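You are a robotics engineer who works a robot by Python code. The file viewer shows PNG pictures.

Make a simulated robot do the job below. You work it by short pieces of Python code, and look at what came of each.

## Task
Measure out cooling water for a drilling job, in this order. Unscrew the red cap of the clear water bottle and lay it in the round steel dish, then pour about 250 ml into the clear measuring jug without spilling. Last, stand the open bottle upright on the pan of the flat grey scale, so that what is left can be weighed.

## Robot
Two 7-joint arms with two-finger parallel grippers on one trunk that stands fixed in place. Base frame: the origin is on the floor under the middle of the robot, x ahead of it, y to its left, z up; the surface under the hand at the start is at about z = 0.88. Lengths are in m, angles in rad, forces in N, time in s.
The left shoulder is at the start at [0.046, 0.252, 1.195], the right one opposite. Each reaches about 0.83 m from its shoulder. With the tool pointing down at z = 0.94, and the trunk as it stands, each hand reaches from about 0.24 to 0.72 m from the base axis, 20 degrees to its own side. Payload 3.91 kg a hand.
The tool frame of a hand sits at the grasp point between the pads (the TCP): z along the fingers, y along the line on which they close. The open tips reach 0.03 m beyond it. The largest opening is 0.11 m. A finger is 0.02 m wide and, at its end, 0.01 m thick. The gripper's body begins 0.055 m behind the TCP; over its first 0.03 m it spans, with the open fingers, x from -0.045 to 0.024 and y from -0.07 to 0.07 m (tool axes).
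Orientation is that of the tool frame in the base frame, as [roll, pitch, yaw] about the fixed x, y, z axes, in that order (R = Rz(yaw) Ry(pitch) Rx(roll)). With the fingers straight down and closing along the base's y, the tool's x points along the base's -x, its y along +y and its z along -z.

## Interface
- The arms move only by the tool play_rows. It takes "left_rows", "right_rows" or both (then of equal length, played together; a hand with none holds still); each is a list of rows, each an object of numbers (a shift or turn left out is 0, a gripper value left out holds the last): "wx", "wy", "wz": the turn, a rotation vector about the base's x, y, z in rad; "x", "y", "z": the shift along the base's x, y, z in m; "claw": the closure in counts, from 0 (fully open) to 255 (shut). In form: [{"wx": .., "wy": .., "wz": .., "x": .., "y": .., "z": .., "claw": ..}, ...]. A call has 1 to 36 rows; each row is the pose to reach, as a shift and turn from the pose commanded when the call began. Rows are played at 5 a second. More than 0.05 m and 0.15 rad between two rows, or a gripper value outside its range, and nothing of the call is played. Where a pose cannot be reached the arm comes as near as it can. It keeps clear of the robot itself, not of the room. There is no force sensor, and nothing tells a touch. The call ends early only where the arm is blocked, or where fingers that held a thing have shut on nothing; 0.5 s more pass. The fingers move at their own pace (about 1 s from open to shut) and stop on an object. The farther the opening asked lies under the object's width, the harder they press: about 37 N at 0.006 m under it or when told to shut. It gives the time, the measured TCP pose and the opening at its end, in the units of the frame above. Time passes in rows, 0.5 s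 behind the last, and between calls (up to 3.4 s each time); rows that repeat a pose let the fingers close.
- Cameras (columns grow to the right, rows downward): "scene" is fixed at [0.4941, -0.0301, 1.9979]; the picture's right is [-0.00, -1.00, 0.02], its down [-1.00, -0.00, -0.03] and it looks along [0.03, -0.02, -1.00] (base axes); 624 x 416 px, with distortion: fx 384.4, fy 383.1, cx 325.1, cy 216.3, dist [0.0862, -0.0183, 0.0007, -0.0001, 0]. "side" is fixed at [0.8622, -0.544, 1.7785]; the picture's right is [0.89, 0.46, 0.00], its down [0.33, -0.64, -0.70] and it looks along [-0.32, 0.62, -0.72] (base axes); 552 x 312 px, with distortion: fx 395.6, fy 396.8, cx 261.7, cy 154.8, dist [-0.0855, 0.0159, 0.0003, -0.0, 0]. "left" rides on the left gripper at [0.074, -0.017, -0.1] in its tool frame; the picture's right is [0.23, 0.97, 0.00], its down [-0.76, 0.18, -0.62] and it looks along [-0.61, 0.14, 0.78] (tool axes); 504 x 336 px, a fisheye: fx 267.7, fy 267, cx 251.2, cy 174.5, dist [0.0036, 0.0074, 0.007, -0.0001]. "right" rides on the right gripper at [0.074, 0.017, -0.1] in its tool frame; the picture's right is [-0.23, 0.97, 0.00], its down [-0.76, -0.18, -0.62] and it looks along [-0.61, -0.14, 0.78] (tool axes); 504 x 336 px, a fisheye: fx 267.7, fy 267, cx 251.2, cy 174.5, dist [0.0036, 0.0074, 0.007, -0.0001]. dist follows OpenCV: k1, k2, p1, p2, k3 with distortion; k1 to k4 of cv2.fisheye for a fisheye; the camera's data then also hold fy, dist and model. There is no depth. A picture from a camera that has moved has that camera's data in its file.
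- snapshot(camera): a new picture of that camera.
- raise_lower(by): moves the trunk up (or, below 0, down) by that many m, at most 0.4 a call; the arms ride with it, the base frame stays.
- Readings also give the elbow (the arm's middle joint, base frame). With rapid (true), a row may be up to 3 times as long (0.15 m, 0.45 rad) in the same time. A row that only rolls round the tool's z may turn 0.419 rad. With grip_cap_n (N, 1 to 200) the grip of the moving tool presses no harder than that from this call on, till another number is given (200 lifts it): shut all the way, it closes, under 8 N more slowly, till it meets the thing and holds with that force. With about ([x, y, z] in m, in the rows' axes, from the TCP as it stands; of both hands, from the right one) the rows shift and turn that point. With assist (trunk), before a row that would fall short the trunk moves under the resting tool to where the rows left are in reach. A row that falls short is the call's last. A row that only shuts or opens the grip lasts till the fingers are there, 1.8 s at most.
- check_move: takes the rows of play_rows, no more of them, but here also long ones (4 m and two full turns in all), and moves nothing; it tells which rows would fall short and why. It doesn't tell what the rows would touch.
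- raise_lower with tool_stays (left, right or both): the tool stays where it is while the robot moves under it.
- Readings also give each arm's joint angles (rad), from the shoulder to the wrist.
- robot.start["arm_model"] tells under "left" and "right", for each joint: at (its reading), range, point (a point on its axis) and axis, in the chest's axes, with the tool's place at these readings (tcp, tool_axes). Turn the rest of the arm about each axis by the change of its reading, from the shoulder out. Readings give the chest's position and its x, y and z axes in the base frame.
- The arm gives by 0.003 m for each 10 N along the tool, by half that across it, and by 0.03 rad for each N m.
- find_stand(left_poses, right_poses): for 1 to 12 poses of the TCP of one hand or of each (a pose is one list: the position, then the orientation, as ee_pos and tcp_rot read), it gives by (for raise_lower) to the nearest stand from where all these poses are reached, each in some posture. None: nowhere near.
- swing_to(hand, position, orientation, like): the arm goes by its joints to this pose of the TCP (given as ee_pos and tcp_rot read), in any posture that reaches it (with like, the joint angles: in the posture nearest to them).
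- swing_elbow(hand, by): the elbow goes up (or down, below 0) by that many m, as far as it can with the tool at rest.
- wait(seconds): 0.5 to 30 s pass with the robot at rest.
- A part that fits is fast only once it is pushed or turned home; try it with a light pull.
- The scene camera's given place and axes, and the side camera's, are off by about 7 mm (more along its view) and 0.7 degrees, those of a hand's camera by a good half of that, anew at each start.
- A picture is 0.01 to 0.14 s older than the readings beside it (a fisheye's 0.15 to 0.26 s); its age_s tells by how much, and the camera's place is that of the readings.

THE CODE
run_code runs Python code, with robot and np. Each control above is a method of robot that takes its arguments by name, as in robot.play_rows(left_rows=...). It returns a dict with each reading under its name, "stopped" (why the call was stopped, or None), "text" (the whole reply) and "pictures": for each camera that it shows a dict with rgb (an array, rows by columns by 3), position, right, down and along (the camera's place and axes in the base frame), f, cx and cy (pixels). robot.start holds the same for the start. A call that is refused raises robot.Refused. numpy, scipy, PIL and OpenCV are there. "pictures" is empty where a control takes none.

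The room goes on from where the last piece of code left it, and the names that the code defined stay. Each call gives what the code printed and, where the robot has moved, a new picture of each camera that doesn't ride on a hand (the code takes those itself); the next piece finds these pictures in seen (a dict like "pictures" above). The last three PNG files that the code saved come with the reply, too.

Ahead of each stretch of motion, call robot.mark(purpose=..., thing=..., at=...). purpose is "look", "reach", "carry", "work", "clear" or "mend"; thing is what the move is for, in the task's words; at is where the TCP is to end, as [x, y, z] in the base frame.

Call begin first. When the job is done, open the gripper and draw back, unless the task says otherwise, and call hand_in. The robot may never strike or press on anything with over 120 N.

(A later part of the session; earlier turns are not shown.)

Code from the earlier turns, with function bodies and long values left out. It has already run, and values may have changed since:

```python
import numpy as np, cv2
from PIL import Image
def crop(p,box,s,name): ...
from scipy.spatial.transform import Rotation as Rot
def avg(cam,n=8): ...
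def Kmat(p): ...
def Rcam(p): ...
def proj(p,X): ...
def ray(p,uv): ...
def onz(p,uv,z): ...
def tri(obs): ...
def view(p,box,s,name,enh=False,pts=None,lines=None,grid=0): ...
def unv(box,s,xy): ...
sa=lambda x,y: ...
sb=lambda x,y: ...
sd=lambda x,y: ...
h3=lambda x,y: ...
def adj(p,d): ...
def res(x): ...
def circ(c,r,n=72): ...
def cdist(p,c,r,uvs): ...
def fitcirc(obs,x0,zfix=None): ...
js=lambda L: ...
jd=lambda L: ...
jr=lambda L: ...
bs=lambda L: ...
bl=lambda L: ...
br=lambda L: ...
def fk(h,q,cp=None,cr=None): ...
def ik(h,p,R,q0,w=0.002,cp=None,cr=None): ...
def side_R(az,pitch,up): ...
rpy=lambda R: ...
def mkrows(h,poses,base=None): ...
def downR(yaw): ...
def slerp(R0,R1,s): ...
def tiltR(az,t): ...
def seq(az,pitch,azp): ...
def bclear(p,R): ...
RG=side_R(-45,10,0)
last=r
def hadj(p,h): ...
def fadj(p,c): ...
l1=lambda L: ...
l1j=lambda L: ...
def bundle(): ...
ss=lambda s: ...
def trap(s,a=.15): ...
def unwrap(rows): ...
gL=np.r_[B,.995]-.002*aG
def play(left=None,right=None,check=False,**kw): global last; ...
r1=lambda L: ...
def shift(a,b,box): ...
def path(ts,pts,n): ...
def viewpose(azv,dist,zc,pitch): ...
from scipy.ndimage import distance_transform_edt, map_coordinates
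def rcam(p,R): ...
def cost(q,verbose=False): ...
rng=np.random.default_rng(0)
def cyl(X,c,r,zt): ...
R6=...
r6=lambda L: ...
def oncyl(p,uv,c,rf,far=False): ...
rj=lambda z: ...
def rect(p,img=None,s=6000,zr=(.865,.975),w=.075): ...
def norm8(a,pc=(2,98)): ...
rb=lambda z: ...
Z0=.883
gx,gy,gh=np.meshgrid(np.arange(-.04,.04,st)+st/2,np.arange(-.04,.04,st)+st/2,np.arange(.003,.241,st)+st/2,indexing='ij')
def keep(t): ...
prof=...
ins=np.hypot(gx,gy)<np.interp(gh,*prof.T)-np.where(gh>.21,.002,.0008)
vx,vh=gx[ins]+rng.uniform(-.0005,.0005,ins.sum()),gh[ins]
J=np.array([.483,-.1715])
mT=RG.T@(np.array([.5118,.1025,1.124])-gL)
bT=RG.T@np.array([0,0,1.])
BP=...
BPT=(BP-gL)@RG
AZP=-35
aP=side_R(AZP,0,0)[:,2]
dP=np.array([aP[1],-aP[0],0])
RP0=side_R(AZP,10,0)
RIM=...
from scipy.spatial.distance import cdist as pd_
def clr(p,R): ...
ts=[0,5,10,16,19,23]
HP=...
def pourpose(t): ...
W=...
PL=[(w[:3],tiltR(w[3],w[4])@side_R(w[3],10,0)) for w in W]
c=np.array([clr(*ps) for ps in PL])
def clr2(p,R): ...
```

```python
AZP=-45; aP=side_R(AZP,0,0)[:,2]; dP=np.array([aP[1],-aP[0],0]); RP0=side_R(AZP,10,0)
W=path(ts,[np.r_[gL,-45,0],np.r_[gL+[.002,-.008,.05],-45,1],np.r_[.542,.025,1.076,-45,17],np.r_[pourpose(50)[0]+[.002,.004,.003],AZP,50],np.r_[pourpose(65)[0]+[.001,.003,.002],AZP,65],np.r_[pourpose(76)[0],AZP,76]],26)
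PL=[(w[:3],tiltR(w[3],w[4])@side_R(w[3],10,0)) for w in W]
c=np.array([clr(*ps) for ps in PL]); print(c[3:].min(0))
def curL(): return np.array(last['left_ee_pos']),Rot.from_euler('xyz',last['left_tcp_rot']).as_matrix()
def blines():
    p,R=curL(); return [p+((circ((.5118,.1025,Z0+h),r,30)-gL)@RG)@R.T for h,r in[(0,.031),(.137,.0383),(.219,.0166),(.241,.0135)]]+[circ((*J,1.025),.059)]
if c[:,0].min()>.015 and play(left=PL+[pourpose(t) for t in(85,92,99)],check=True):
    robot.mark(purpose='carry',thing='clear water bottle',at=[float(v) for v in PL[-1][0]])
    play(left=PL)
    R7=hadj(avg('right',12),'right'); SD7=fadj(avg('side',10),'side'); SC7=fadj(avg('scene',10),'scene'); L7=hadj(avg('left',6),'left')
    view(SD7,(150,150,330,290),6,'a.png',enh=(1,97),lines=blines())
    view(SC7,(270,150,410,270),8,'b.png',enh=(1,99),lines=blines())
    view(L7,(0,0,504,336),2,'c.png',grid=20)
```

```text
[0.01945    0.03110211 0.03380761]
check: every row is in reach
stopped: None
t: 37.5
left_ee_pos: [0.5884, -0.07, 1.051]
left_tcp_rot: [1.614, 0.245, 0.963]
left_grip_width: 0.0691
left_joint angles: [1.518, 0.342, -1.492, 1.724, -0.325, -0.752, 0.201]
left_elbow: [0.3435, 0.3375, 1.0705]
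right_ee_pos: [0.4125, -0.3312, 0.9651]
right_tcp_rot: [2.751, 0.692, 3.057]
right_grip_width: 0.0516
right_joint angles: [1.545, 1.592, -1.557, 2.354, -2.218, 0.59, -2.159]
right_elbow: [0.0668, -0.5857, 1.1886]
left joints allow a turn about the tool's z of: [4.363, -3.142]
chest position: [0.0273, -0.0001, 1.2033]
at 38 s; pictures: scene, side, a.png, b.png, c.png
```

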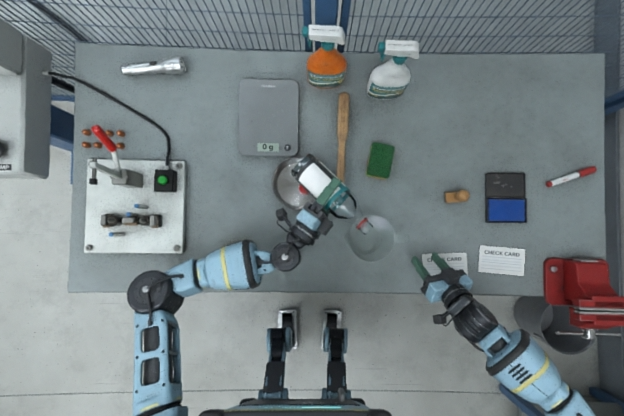

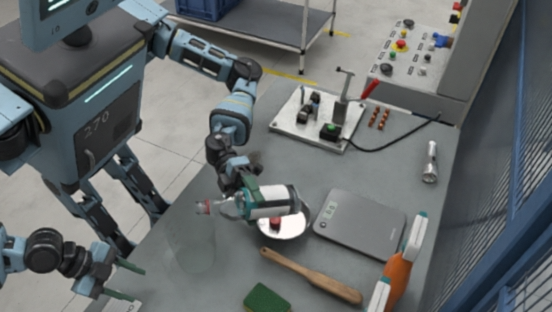

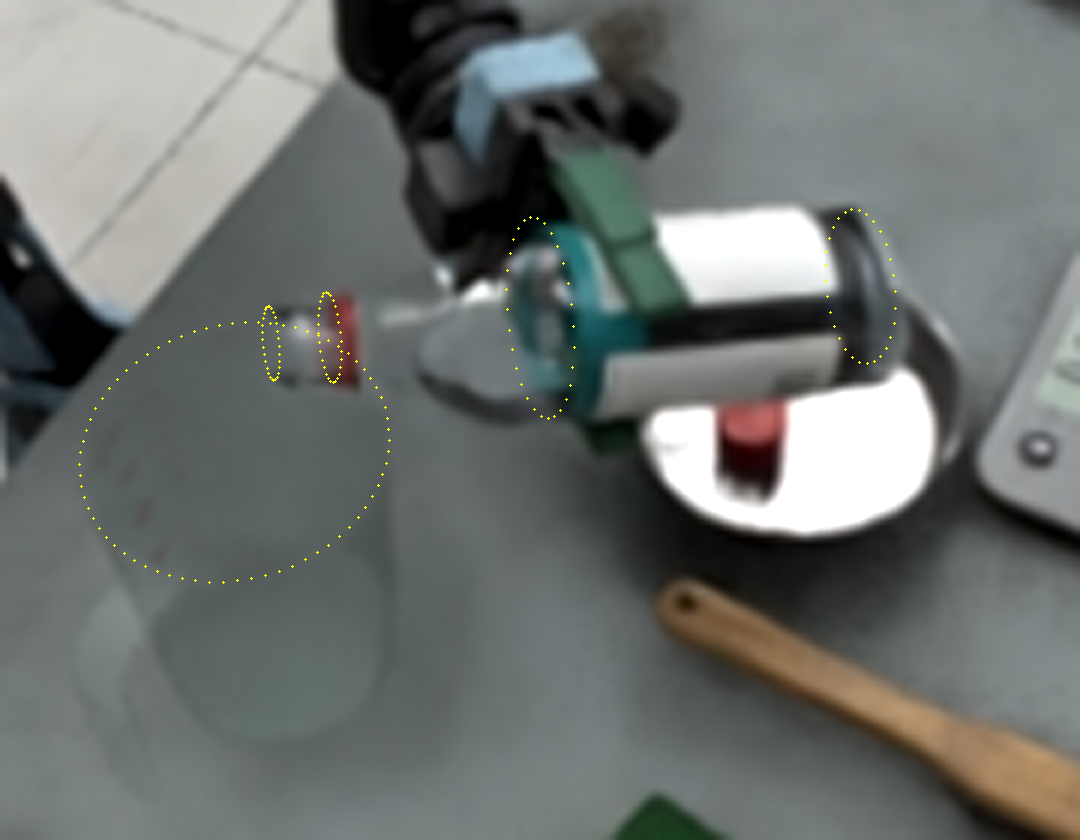

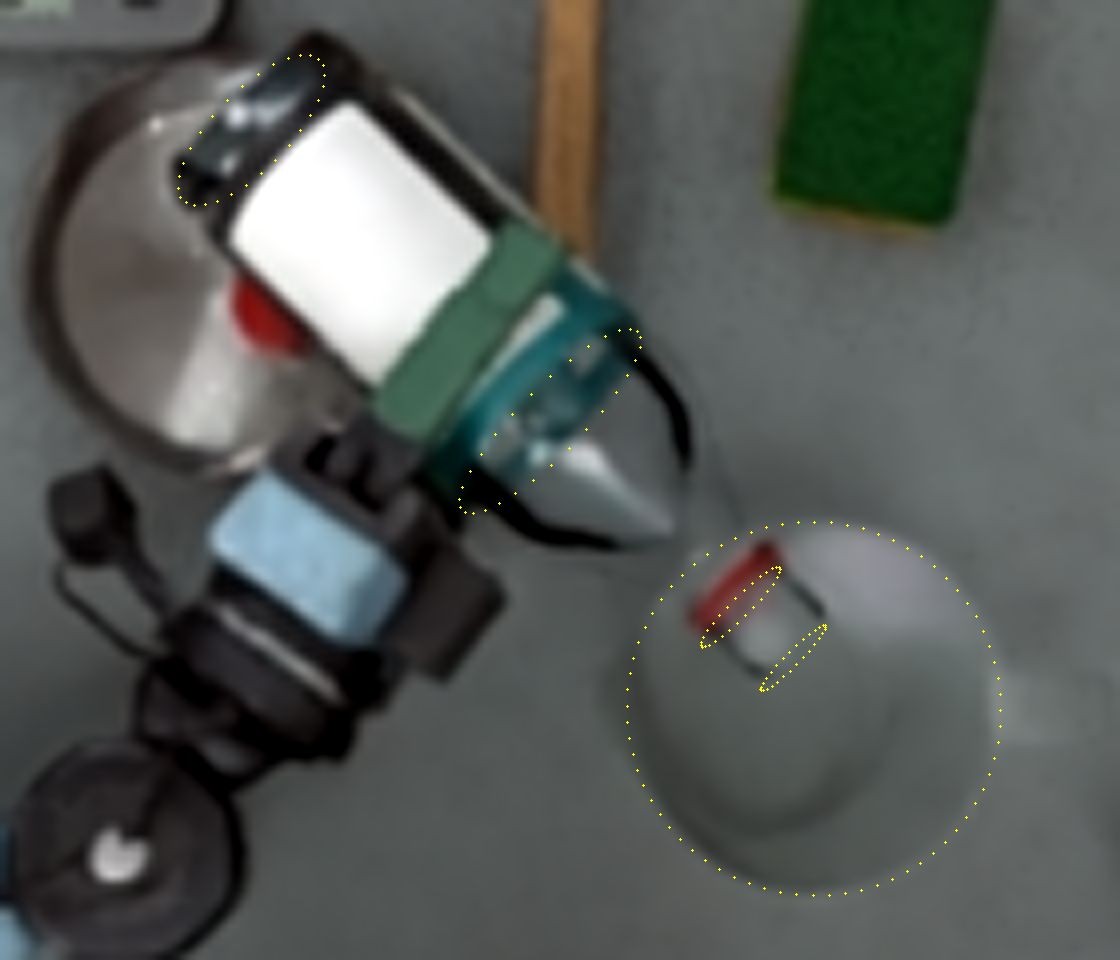

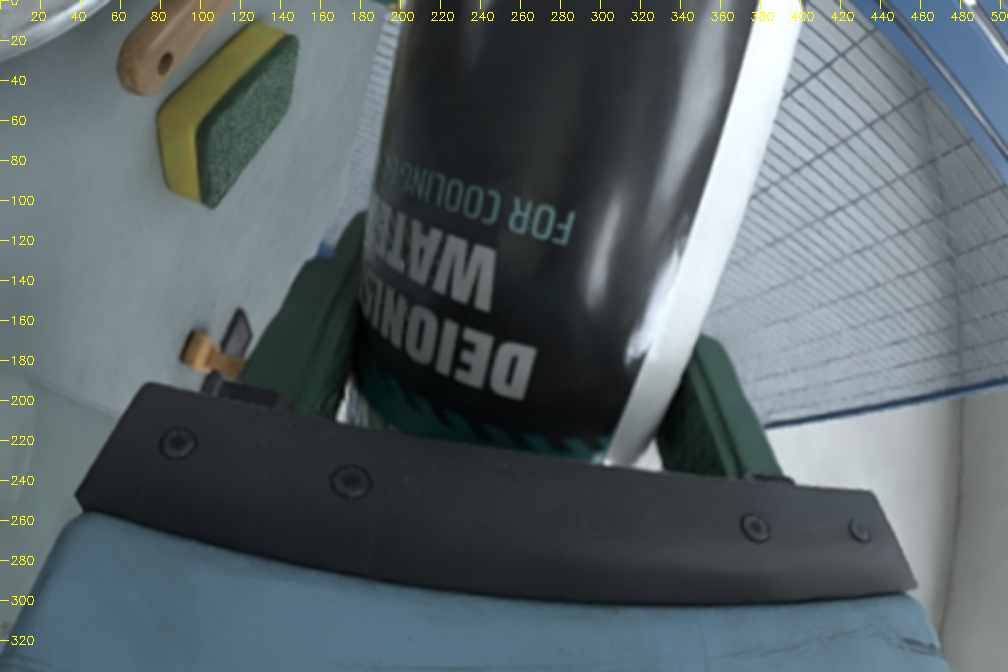

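```python
p,R=curL(); ax=R@bT; M=p+R@mT
X,e=tri([(SC7,unv((270,150),8,(680,528))),(SD7,unv((150,150),6,(415,365)))]); print(X,e,'h',.241+(X-M)@ax)
Xr,e=tri([(SC7,unv((270,150),8,(735,587))),(SD7,unv((150,150),6,(343,341)))]); print('ring',Xr,e,'h',.241+(Xr-M)@ax,(Xr-M)-ax*((Xr-M)@ax))
tl=np.arccos(ax[2]); print(np.degrees(tl),M)
for h in(.18,.185,.19,.195):
    r_=np.interp(h,*prof.T)-.0008; print(h,((vh*np.cos(tl)-vx*np.sin(tl))<(h*np.cos(tl)-r_*np.sin(tl))).sum()/1e3)
a,to=rect(R7,s=5000,zr=(.86,1.09),w=.09); Image.fromarray(norm8(a)).save('a.png')
print(shift(R6,R7,(395,25,430,50)),R7['position']-R6['position'])
```

```text
[ 0.53846938 -0.12564045  1.05596626] [array([-0.1, -0.1]), array([-0.2,  0. ])] h 0.18556621084791577
ring [ 0.51941151 -0.14052951  1.07738708] [array([0.1, 0.1]), array([ 0.2, -0. ])] h 0.21411112041680755 [ 0.00224341 -0.00199992  0.00070586]
75.75035502058523 [ 0.49869632 -0.15691434  1.08329985]
0.18 320.018
0.185 365.0
0.19 410.671
0.195 456.645
(array([0.95, 0.6 ], dtype=float32), 0.676) [-0.00100356  0.00059853  0.00159699]
at 38 s; pictures: a.png
```

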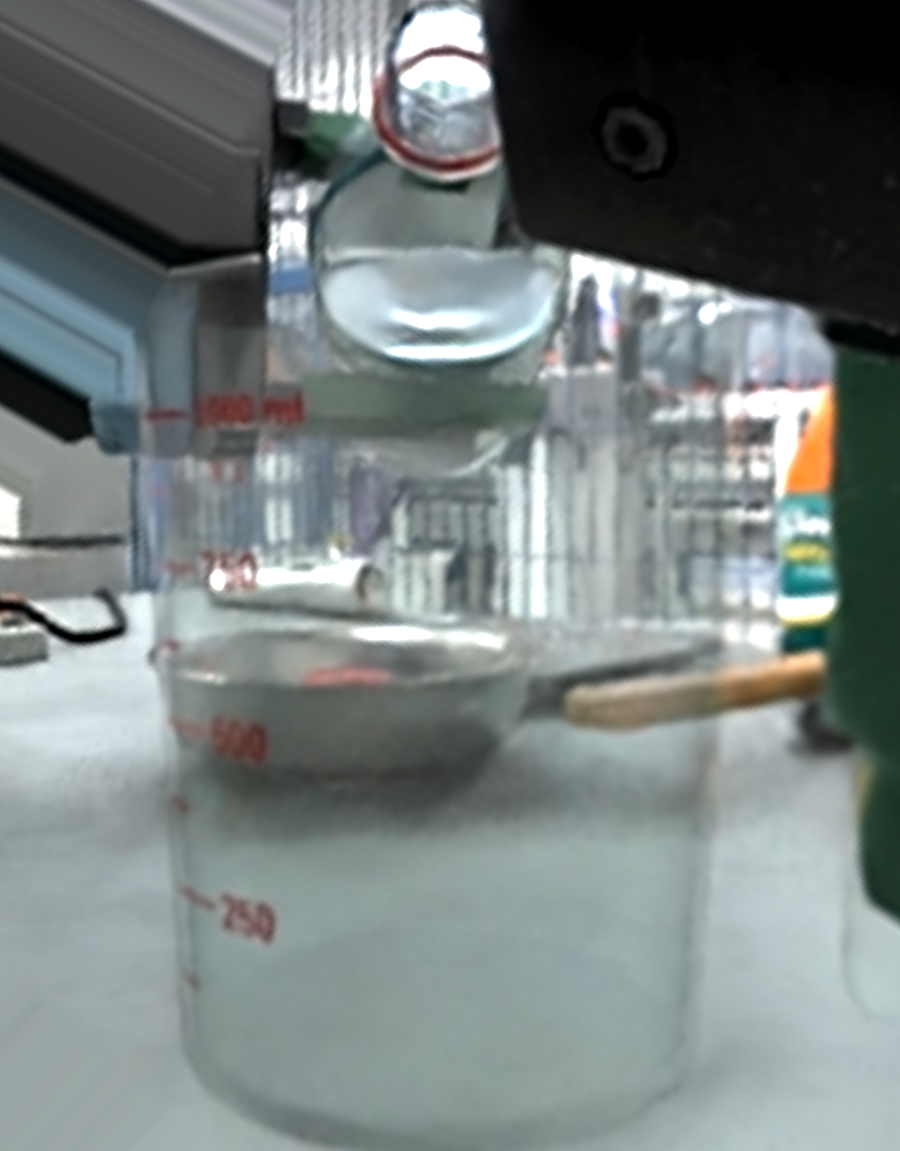

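```python
def pourpose(t):
    R=tiltR(AZP,t)@RP0
    off=np.interp(t,[50,65,76,86,100],[.05,.031,.021,.015,.014]); z=np.interp(t,[50,65,76,86,92,100],[1.153,1.113,1.082,1.063,1.057,1.054])
    return np.r_[J,z]-off*dP-R@mT,R
T=[78,80.5,83,85,86.5,87.6,88.6,89.5,90.3,91,91.6,92]
robot.mark(purpose='work',thing='water into the measuring jug',at=[float(v) for v in pourpose(92)[0]])
play(left=[pourpose(t) for t in T])
def redc(p):
    a=p['rgbf'][28:46,399:420]; w=np.clip(a[...,0]-a[...,1]-np.median(a[...,0]-a[...,1])-4,0,None); yy,xx=np.mgrid[28:46,399:420]; return np.array([(w*xx).sum(),(w*yy).sum()])/w.sum()
ZV=([0,125,250,375],[.8830,.9003,.9169,.9327])
def look(n=8,marks=(125,250)):
    global RN,SDN,SCN
    q=avg('right',n); d=redc(R6)-redc(q); RN=dict(R6); RN['rgbf']=cv2.warpAffine(q['rgbf'],np.array([[1,0,d[0]],[0,1,d[1]]]),(504,336),flags=cv2.INTER_CUBIC,borderMode=cv2.BORDER_REPLICATE)
    SDN=fadj(avg('side',3),'side'); SCN=fadj(avg('scene',3),'scene')
    p,R=curL(); print('shift',d.round(2),'tilt',np.degrees(np.arccos((R@bT)[2])).round(2))
    a,to=rect(RN,s=4000,zr=(.85,1.09),w=.09); Image.fromarray(norm8(a)).save('a.png')
    a,to=rect(RN,s=8000,zr=(.85,.945),w=.065); a=norm8(a,(1,99))
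    for v in marks:
        z=np.interp(v,*ZV)
        for k in to(circ((*J,z),rj(z)-.001,48)): cv2.circle(a,(int(k[0]),int(k[1])),1,(255,255,0),-1)
    Image.fromarray(a).save('b.png')
    view(SDN,(150,170,310,300),6,'c.png',enh=(1,93))
look(4)
```

```text
stopped: None
t: 40.2
left_ee_pos: [0.5841, -0.0714, 1.0614]
left_tcp_rot: [1.563, -0.036, 0.959]
left_grip_width: 0.0691
left_joint angles: [1.578, 0.34, -1.562, 1.737, -0.401, -0.794, 0.044]
left_elbow: [0.3487, 0.3369, 1.0852]
right_ee_pos: [0.4123, -0.3313, 0.9646]
right_tcp_rot: [2.752, 0.689, 3.058]
right_grip_width: 0.0516
right_joint angles: [1.545, 1.592, -1.557, 2.354, -2.218, 0.59, -2.159]
right_elbow: [0.0668, -0.5857, 1.1886]
left joints allow a turn about the tool's z of: [4.014, -3.316]
chest position: [0.0272, -0.0002, 1.2031]
shift [-0.79 -0.35] tilt 92.11
at 41 s; pictures: scene, side, a.png, b.png, c.png
```

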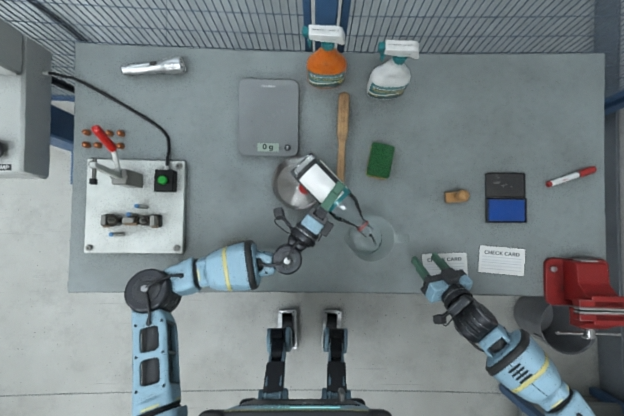

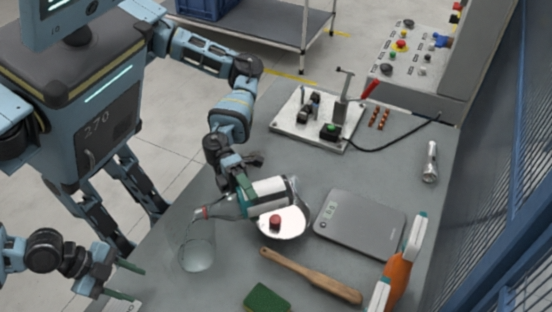

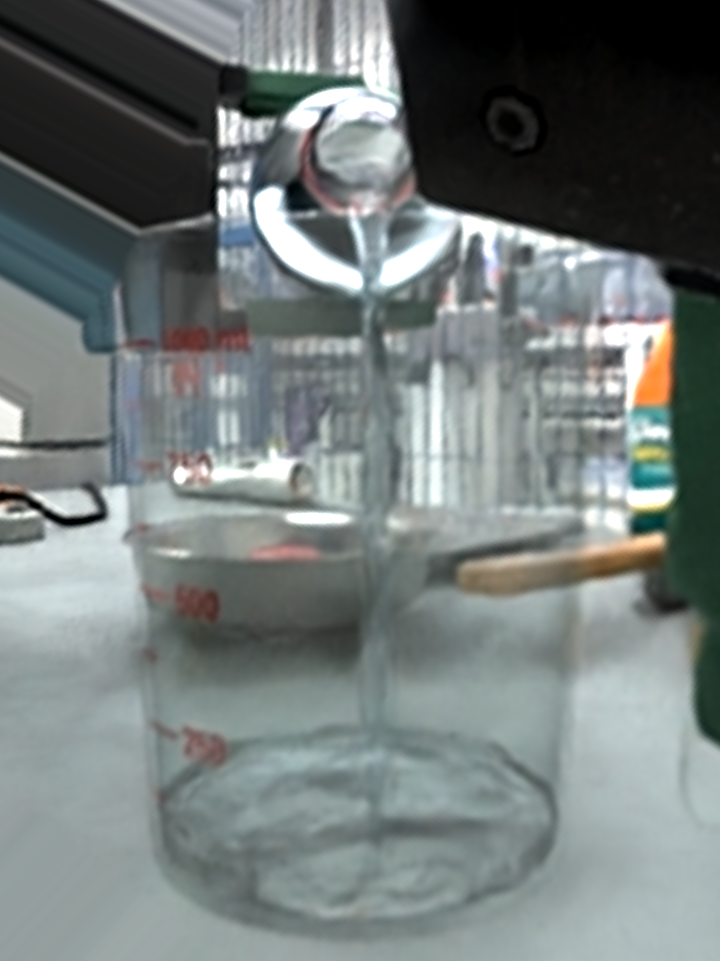

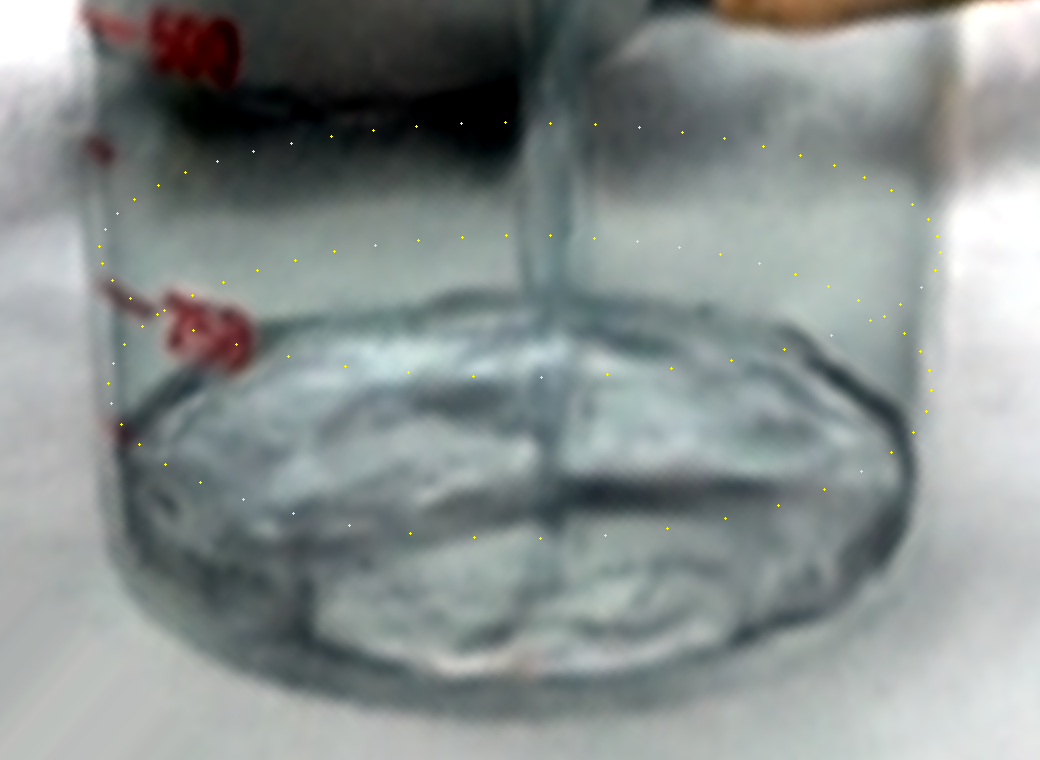

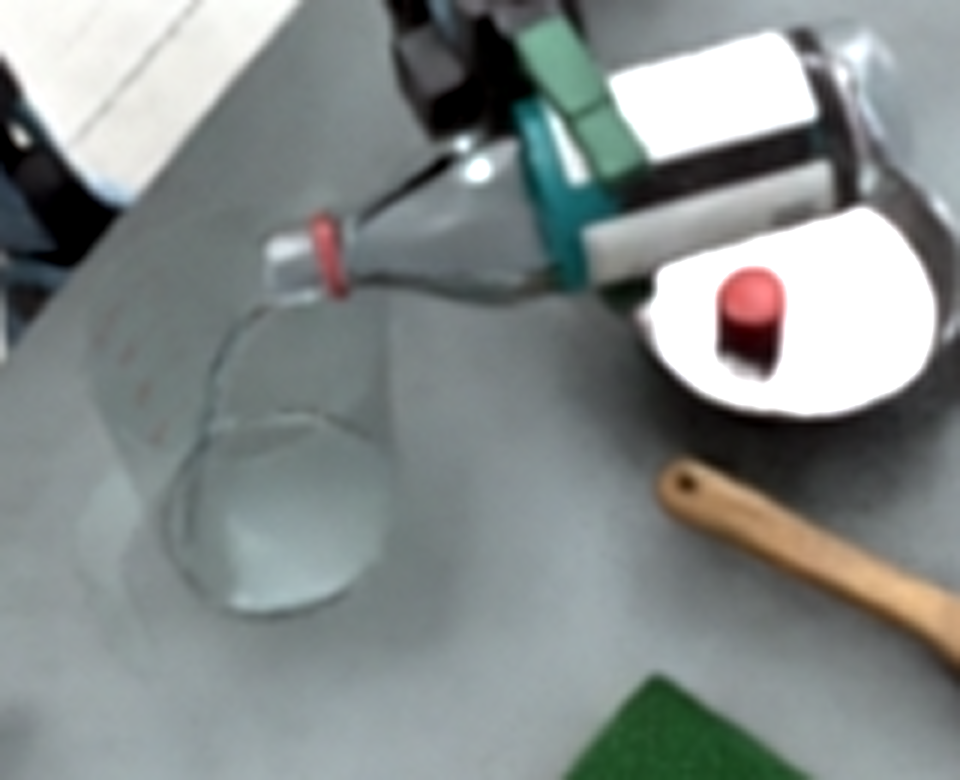

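```python
look(4)
```

```text
shift [-1.63 -0.45] tilt 92.11
at 44 s; pictures: a.png, b.png, c.png
```

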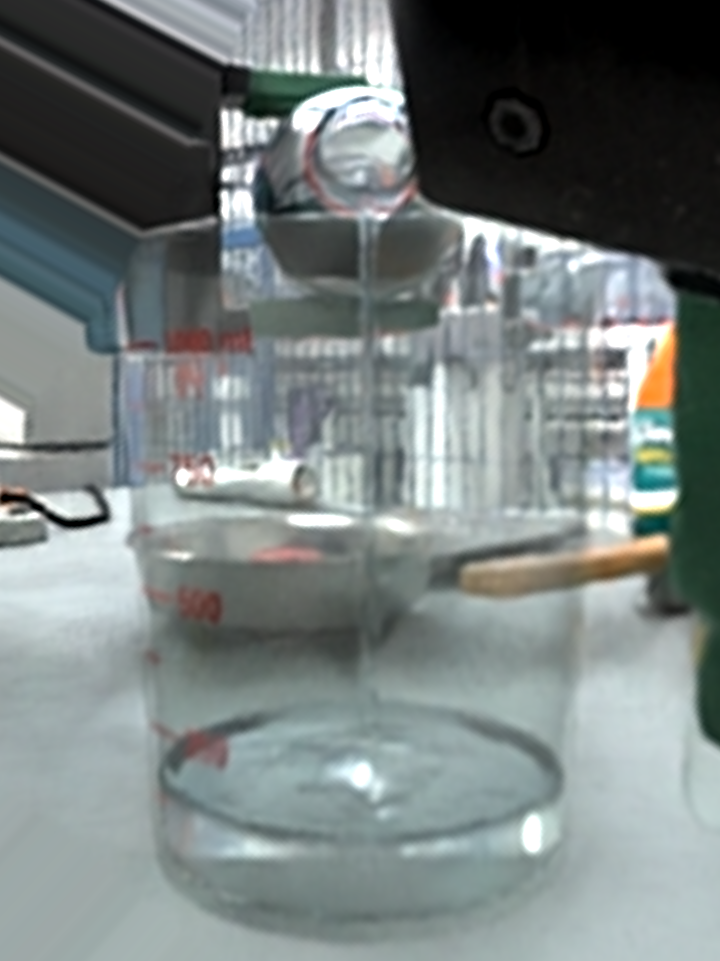

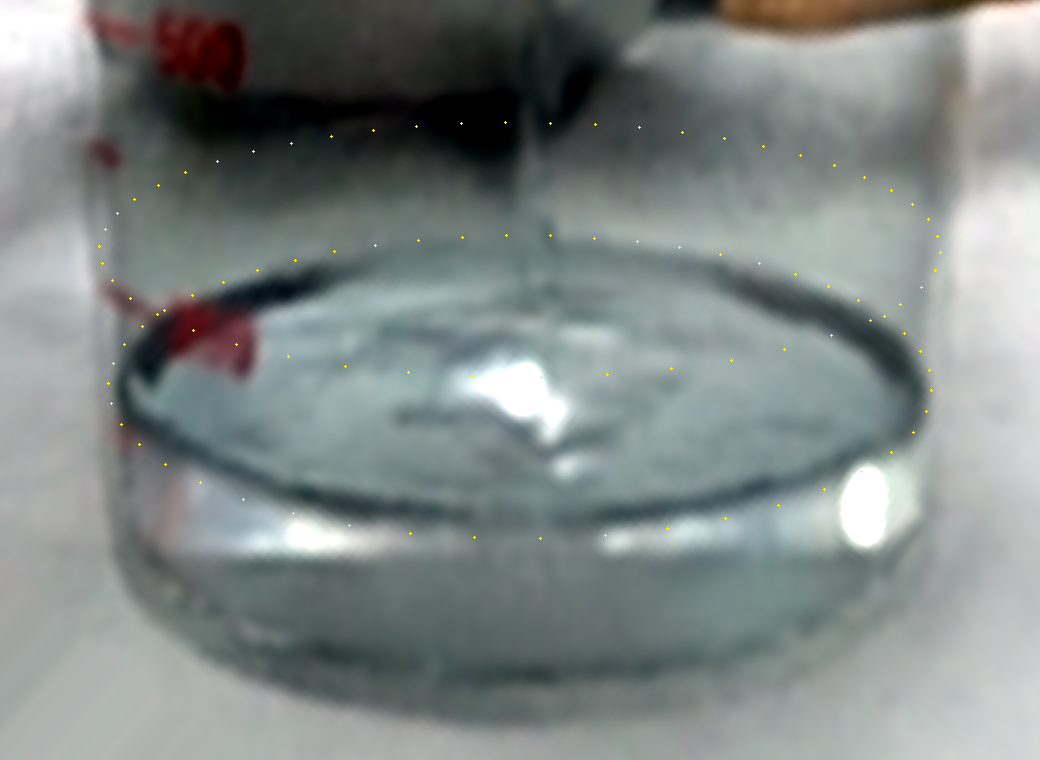

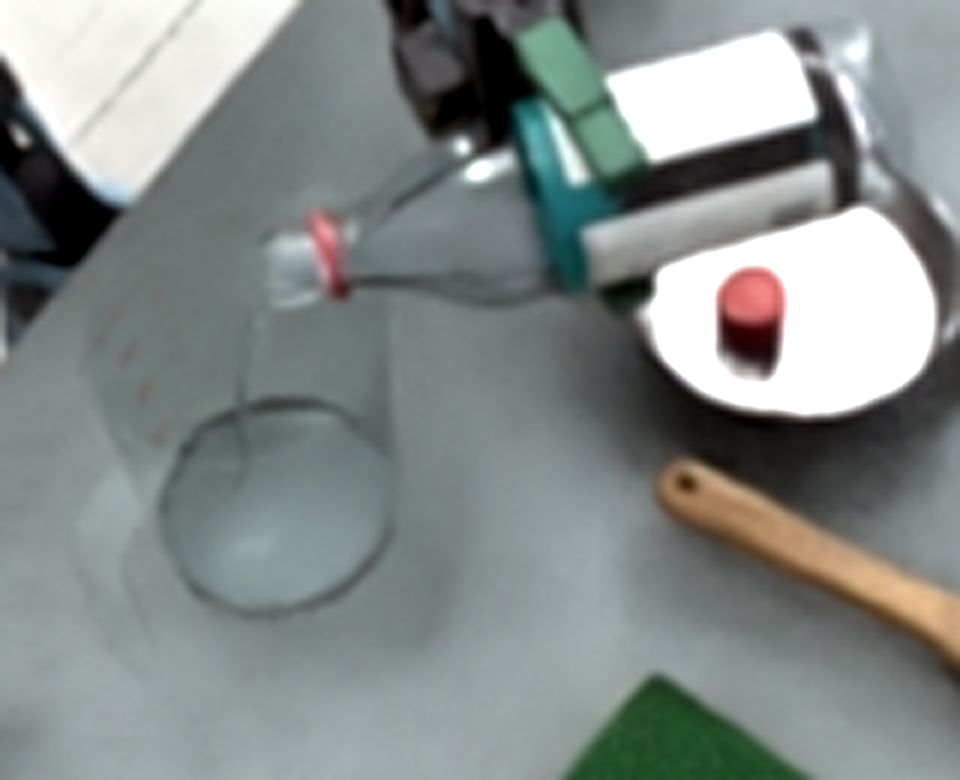

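```python
def redc(p):
    a=p['rgbf'][57:74,425:443]; w=np.clip(a[...,0]-a[...,1]-4,0,None); yy,xx=np.mgrid[57:74,425:443]; return np.array([(w*xx).sum(),(w*yy).sum()])/w.sum()
def reg(q):
    d=redc(R6)-redc(q); o=dict(R6); o['rgbf']=cv2.warpAffine(q['rgbf'],np.array([[1,0,d[0]],[0,1,d[1]]]),(504,336),flags=cv2.INTER_CUBIC,borderMode=cv2.BORDER_REPLICATE); return o
azc=np.arctan2(*(R6['position'][:2]-J)[::-1])
def level(p):
    g_=p['rgbf'].mean(2); an=azc+np.radians(np.r_[np.arange(-45,-8,2),np.arange(8,62,2)]); zs=np.arange(.892,.926,.0002)
    def s(z):
        uv=proj(p,np.c_[J[0]+(rj(z)-.0015)*np.cos(an),J[1]+(rj(z)-.0015)*np.sin(an),np.full(len(an),z)]); return map_coordinates(g_,[uv[:,1],uv[:,0]],order=1)
    sc=[np.mean(np.minimum(s(z+.002),s(z-.002))-s(z)) for z in zs]; i=int(np.argmax(sc)); return round(float(np.interp(zs[i],ZV[1],ZV[0]))),round(float(sc[i]),1)
print('prev',level(reg(RN)),'now',level(reg(avg('right',2))))
robot.mark(purpose='work',thing='water into the measuring jug',at=[float(v) for v in pourpose(94.6)[0]])
play(left=[pourpose(t) for t in (92.5,93.2,93.9,94.4,94.6)])
look(3); print(level(RN))
```

```text
prev (141, 11.7) now (169, 3.1)
stopped: None
t: 49.4
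left_ee_pos: [0.5837, -0.0707, 1.0638]
left_tcp_rot: [1.558, -0.079, 0.959]
left_grip_width: 0.0694
left_joint angles: [1.592, 0.342, -1.573, 1.742, -0.403, -0.801, 0.016]
left_elbow: [0.3512, 0.3372, 1.0892]
right_ee_pos: [0.4123, -0.3313, 0.9647]
right_tcp_rot: [2.752, 0.689, 3.058]
right_grip_width: 0.0516
right_joint angles: [1.545, 1.592, -1.557, 2.354, -2.218, 0.59, -2.159]
right_elbow: [0.0668, -0.5857, 1.1886]
left joints allow a turn about the tool's z of: [4.014, -3.491]
chest position: [0.0271, -0.0001, 1.2031]
shift [-0.93 -1.04] tilt 94.58
(203, 0.0)
at 50 s; pictures: scene, side, a.png, b.png, c.png
```

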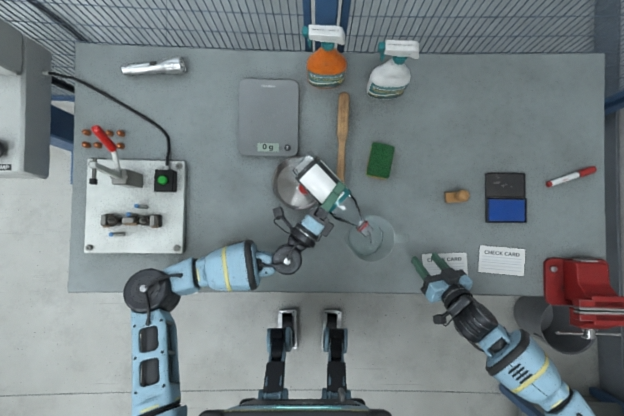

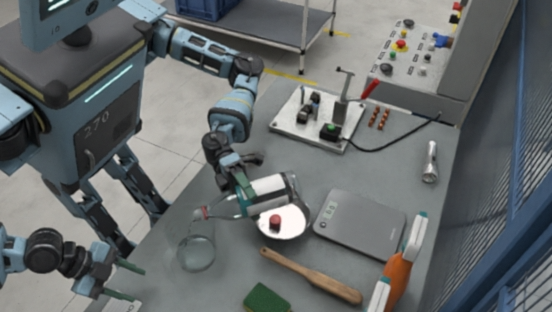

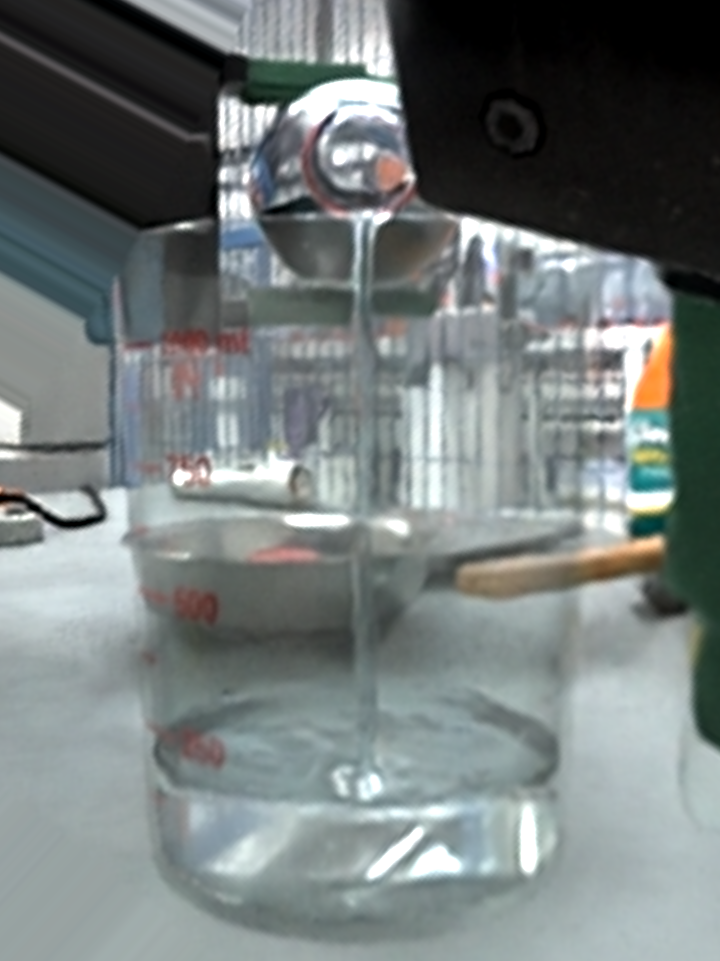

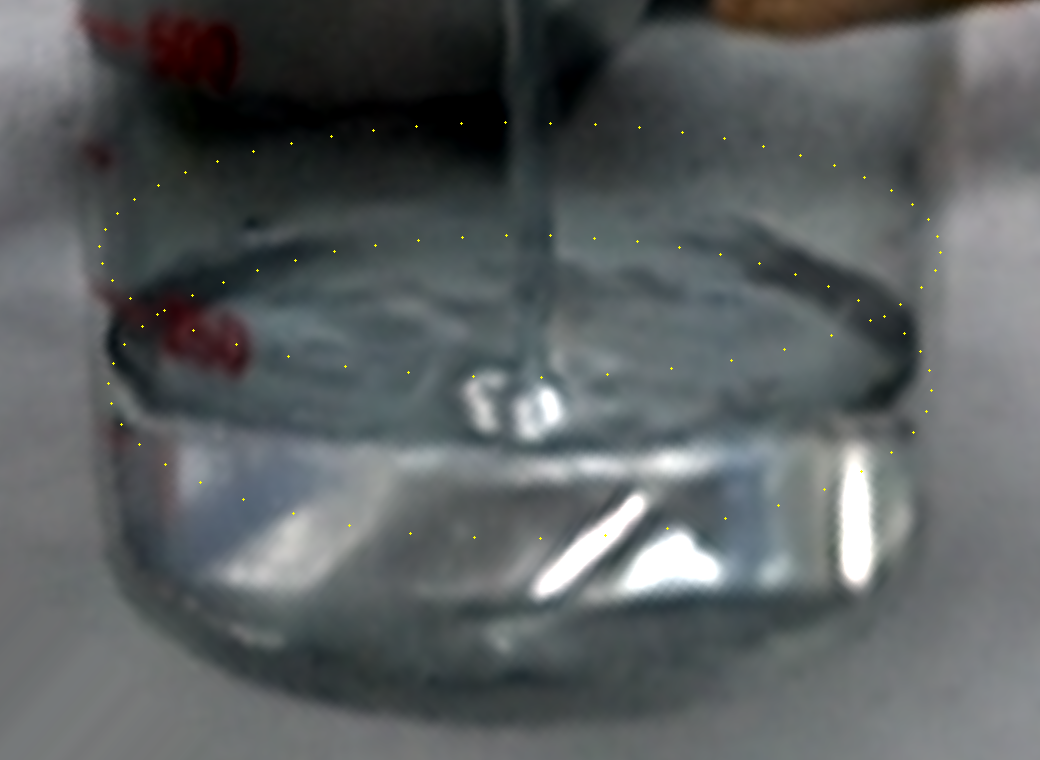

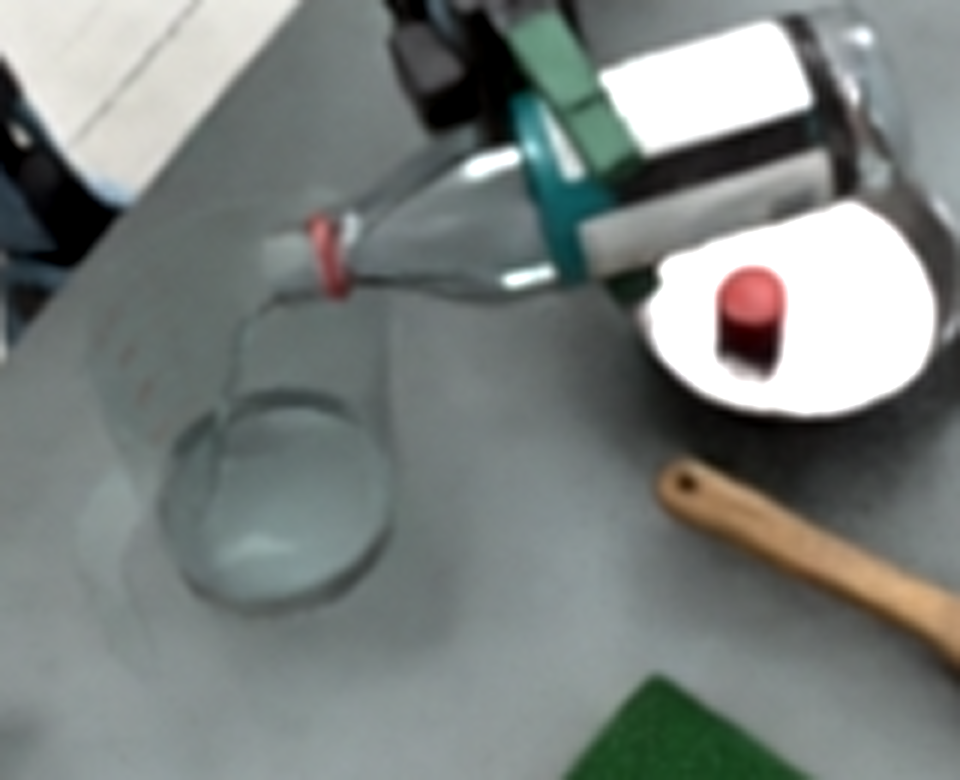

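```python
look(4,marks=(200,250)); print(level(RN))
```

```text
shift [-0.91 -0.99] tilt 94.58
(172, 2.0)
at 54 s; pictures: a.png, b.png, c.png
```

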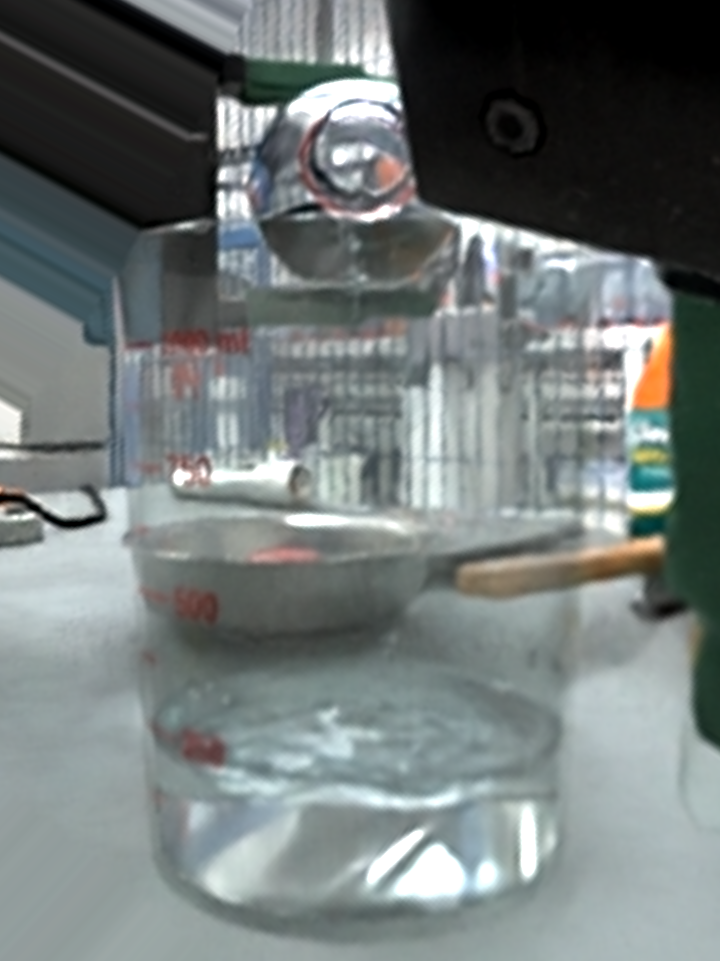

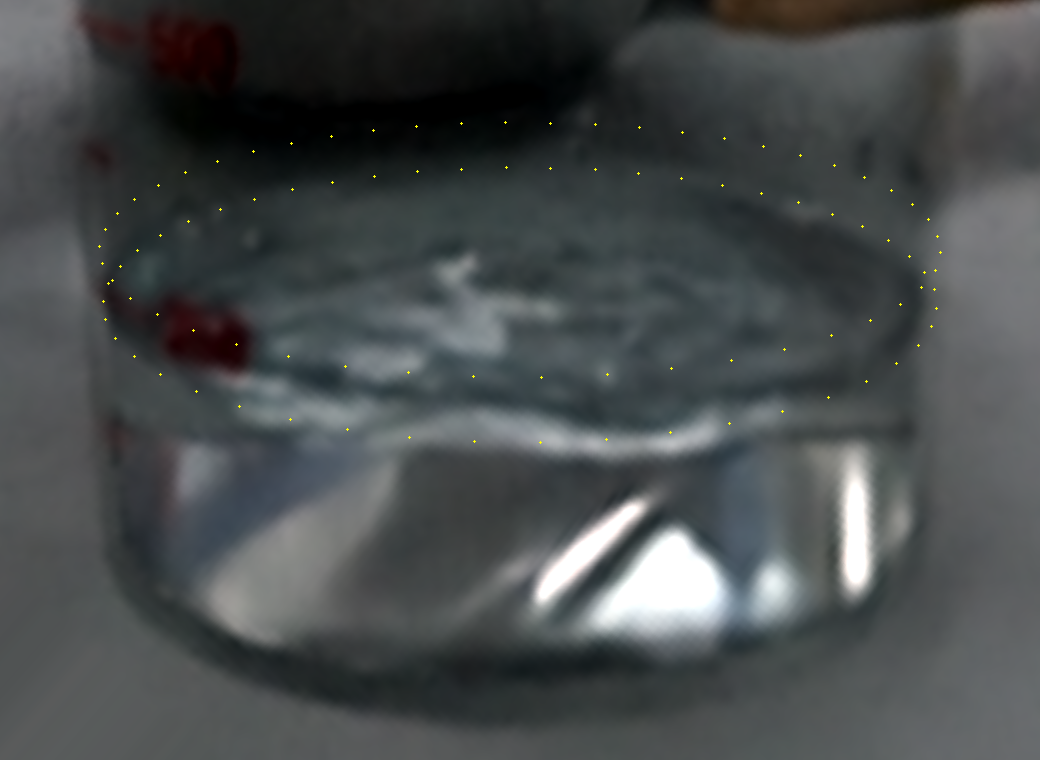

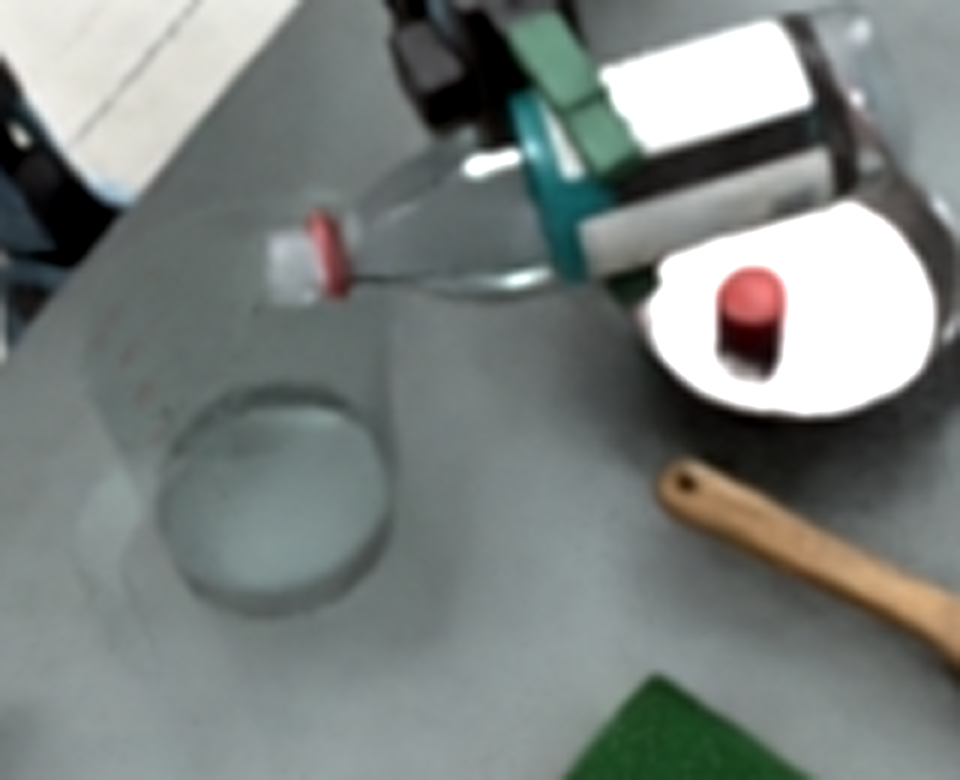

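```python
def look2(n=8,marks=(200,250),pc=(2,85)):
    global RN
    RN=reg(avg('right',n)); a,to=rect(RN,s=10000,zr=(.875,.94),w=.062); g_=a.mean(2)[:,100:-100]
    lo,hi=np.percentile(g_,pc); a=np.ascontiguousarray(np.clip((a-lo)/(hi-lo)*230+10,0,255).astype(np.uint8)); b=a.copy()
    for v in marks:
        z=np.interp(v,*ZV)
        for k in to(circ((*J,z),rj(z)-.002,48)): cv2.circle(b,(int(k[0]),int(k[1])),2,(255,255,0),-1)
    Image.fromarray(np.vstack([a,b])).save('b.png')
    a,to=rect(RN,s=3000,zr=(.85,1.09),w=.09); Image.fromarray(norm8(a)).save('a.png')
look2()
```

```text
at 57 s; pictures: b.png, a.png
```

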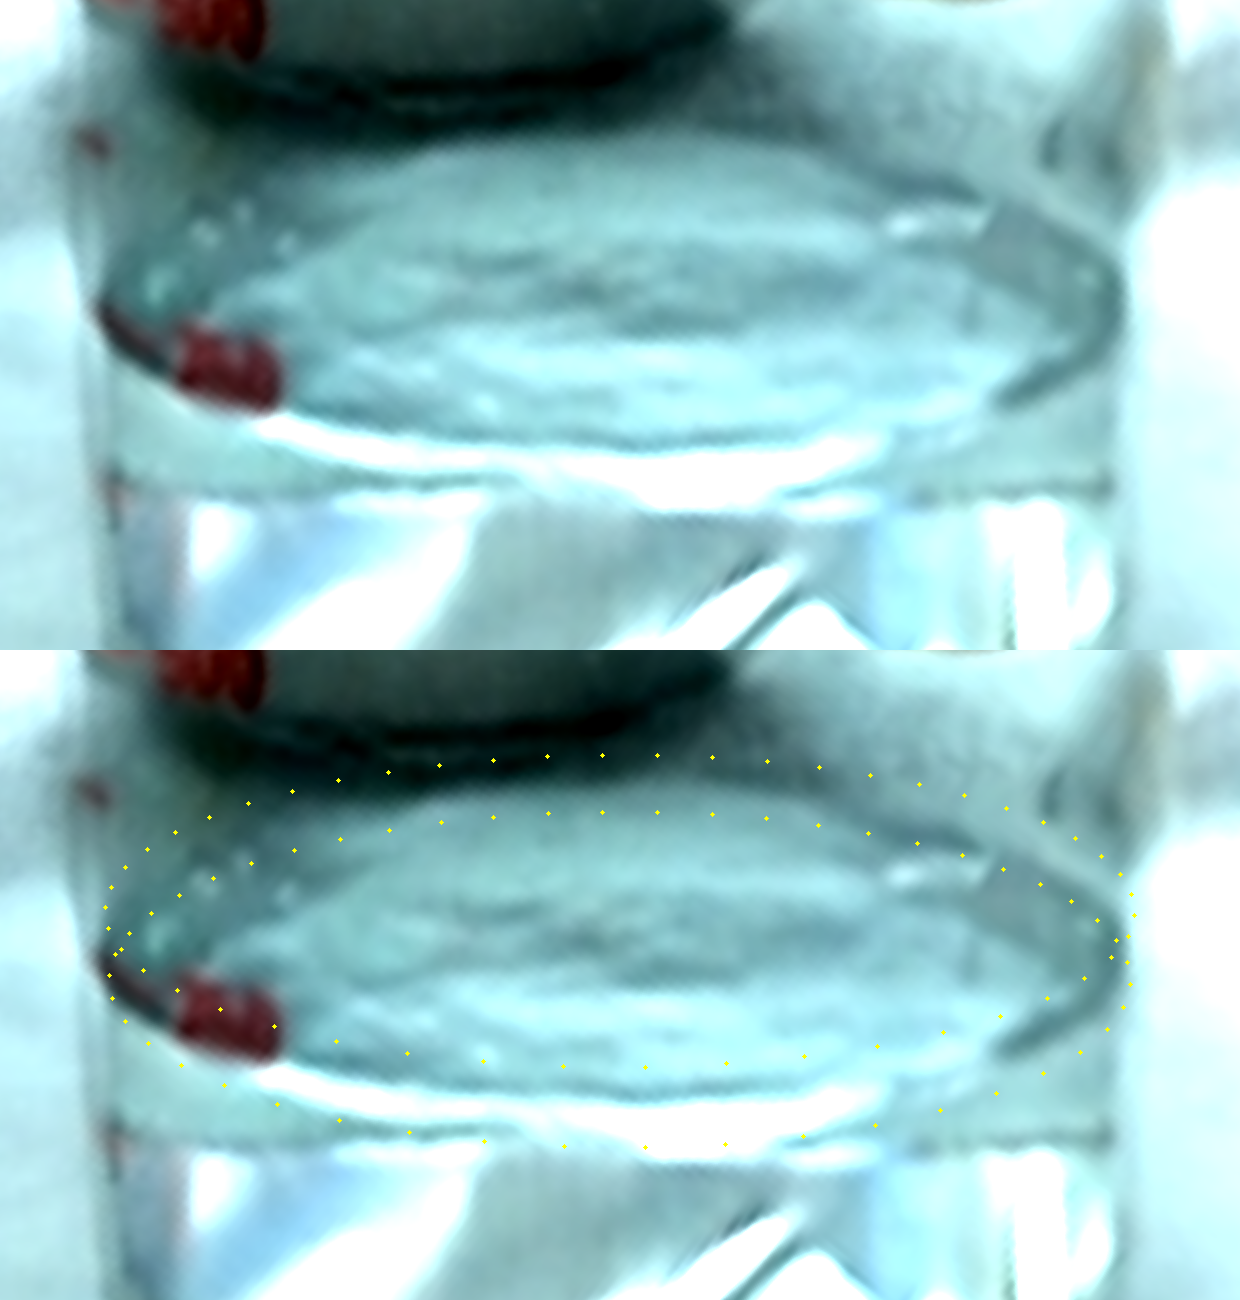

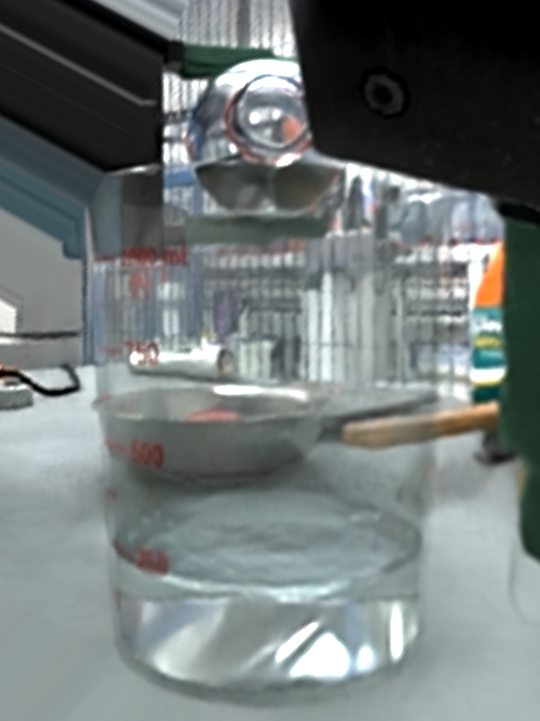

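```python
def reg(q):
    def rc(p,b):
        a=p['rgbf'][b[1]:b[3],b[0]:b[2]]; return cv2.GaussianBlur((a[...,0]-a[...,1]).astype(np.float32),(0,0),.8)
    b=(423,55,452,76); M=np.eye(2,3,dtype=np.float32); cc,M=cv2.findTransformECC(rc(R6,b),rc(q,b),M,cv2.MOTION_TRANSLATION,(3,100,1e-5),None,1); d=-M[:,2]; print('reg',d.round(2),round(cc,2))
    o=dict(R6); o['rgbf']=cv2.warpAffine(q['rgbf'],np.array([[1,0,d[0]],[0,1,d[1]]],float),(504,336),flags=cv2.INTER_CUBIC,borderMode=cv2.BORDER_REPLICATE); return o
robot.mark(purpose='work',thing='water into the measuring jug',at=[float(v) for v in pourpose(95.3)[0]])
play(left=[pourpose(t) for t in (95.0,95.3)])
last=robot.wait(seconds=3); p,R=curL(); print('tilt',np.degrees(np.arccos((R@bT)[2])).round(2))
look2(marks=(225,250,275))
```

```text
stopped: None
t: 57.9
left_ee_pos: [0.5867, -0.0716, 1.0664]
left_tcp_rot: [1.556, -0.09, 0.962]
left_grip_width: 0.0694
left_joint angles: [1.599, 0.342, -1.574, 1.738, -0.401, -0.799, 0.007]
left_elbow: [0.3521, 0.339, 1.0899]
right_ee_pos: [0.4122, -0.3312, 0.9647]
right_tcp_rot: [2.752, 0.689, 3.059]
right_grip_width: 0.0516
right_joint angles: [1.545, 1.592, -1.557, 2.354, -2.218, 0.59, -2.159]
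right_elbow: [0.0668, -0.5857, 1.1886]
left joints allow a turn about the tool's z of: [4.014, -3.491]
chest position: [0.0271, -0.0001, 1.2032]
tilt 95.23
reg [-0.79 -0.9 ] 0.98
at 61 s; pictures: scene, side, b.png, a.png
```

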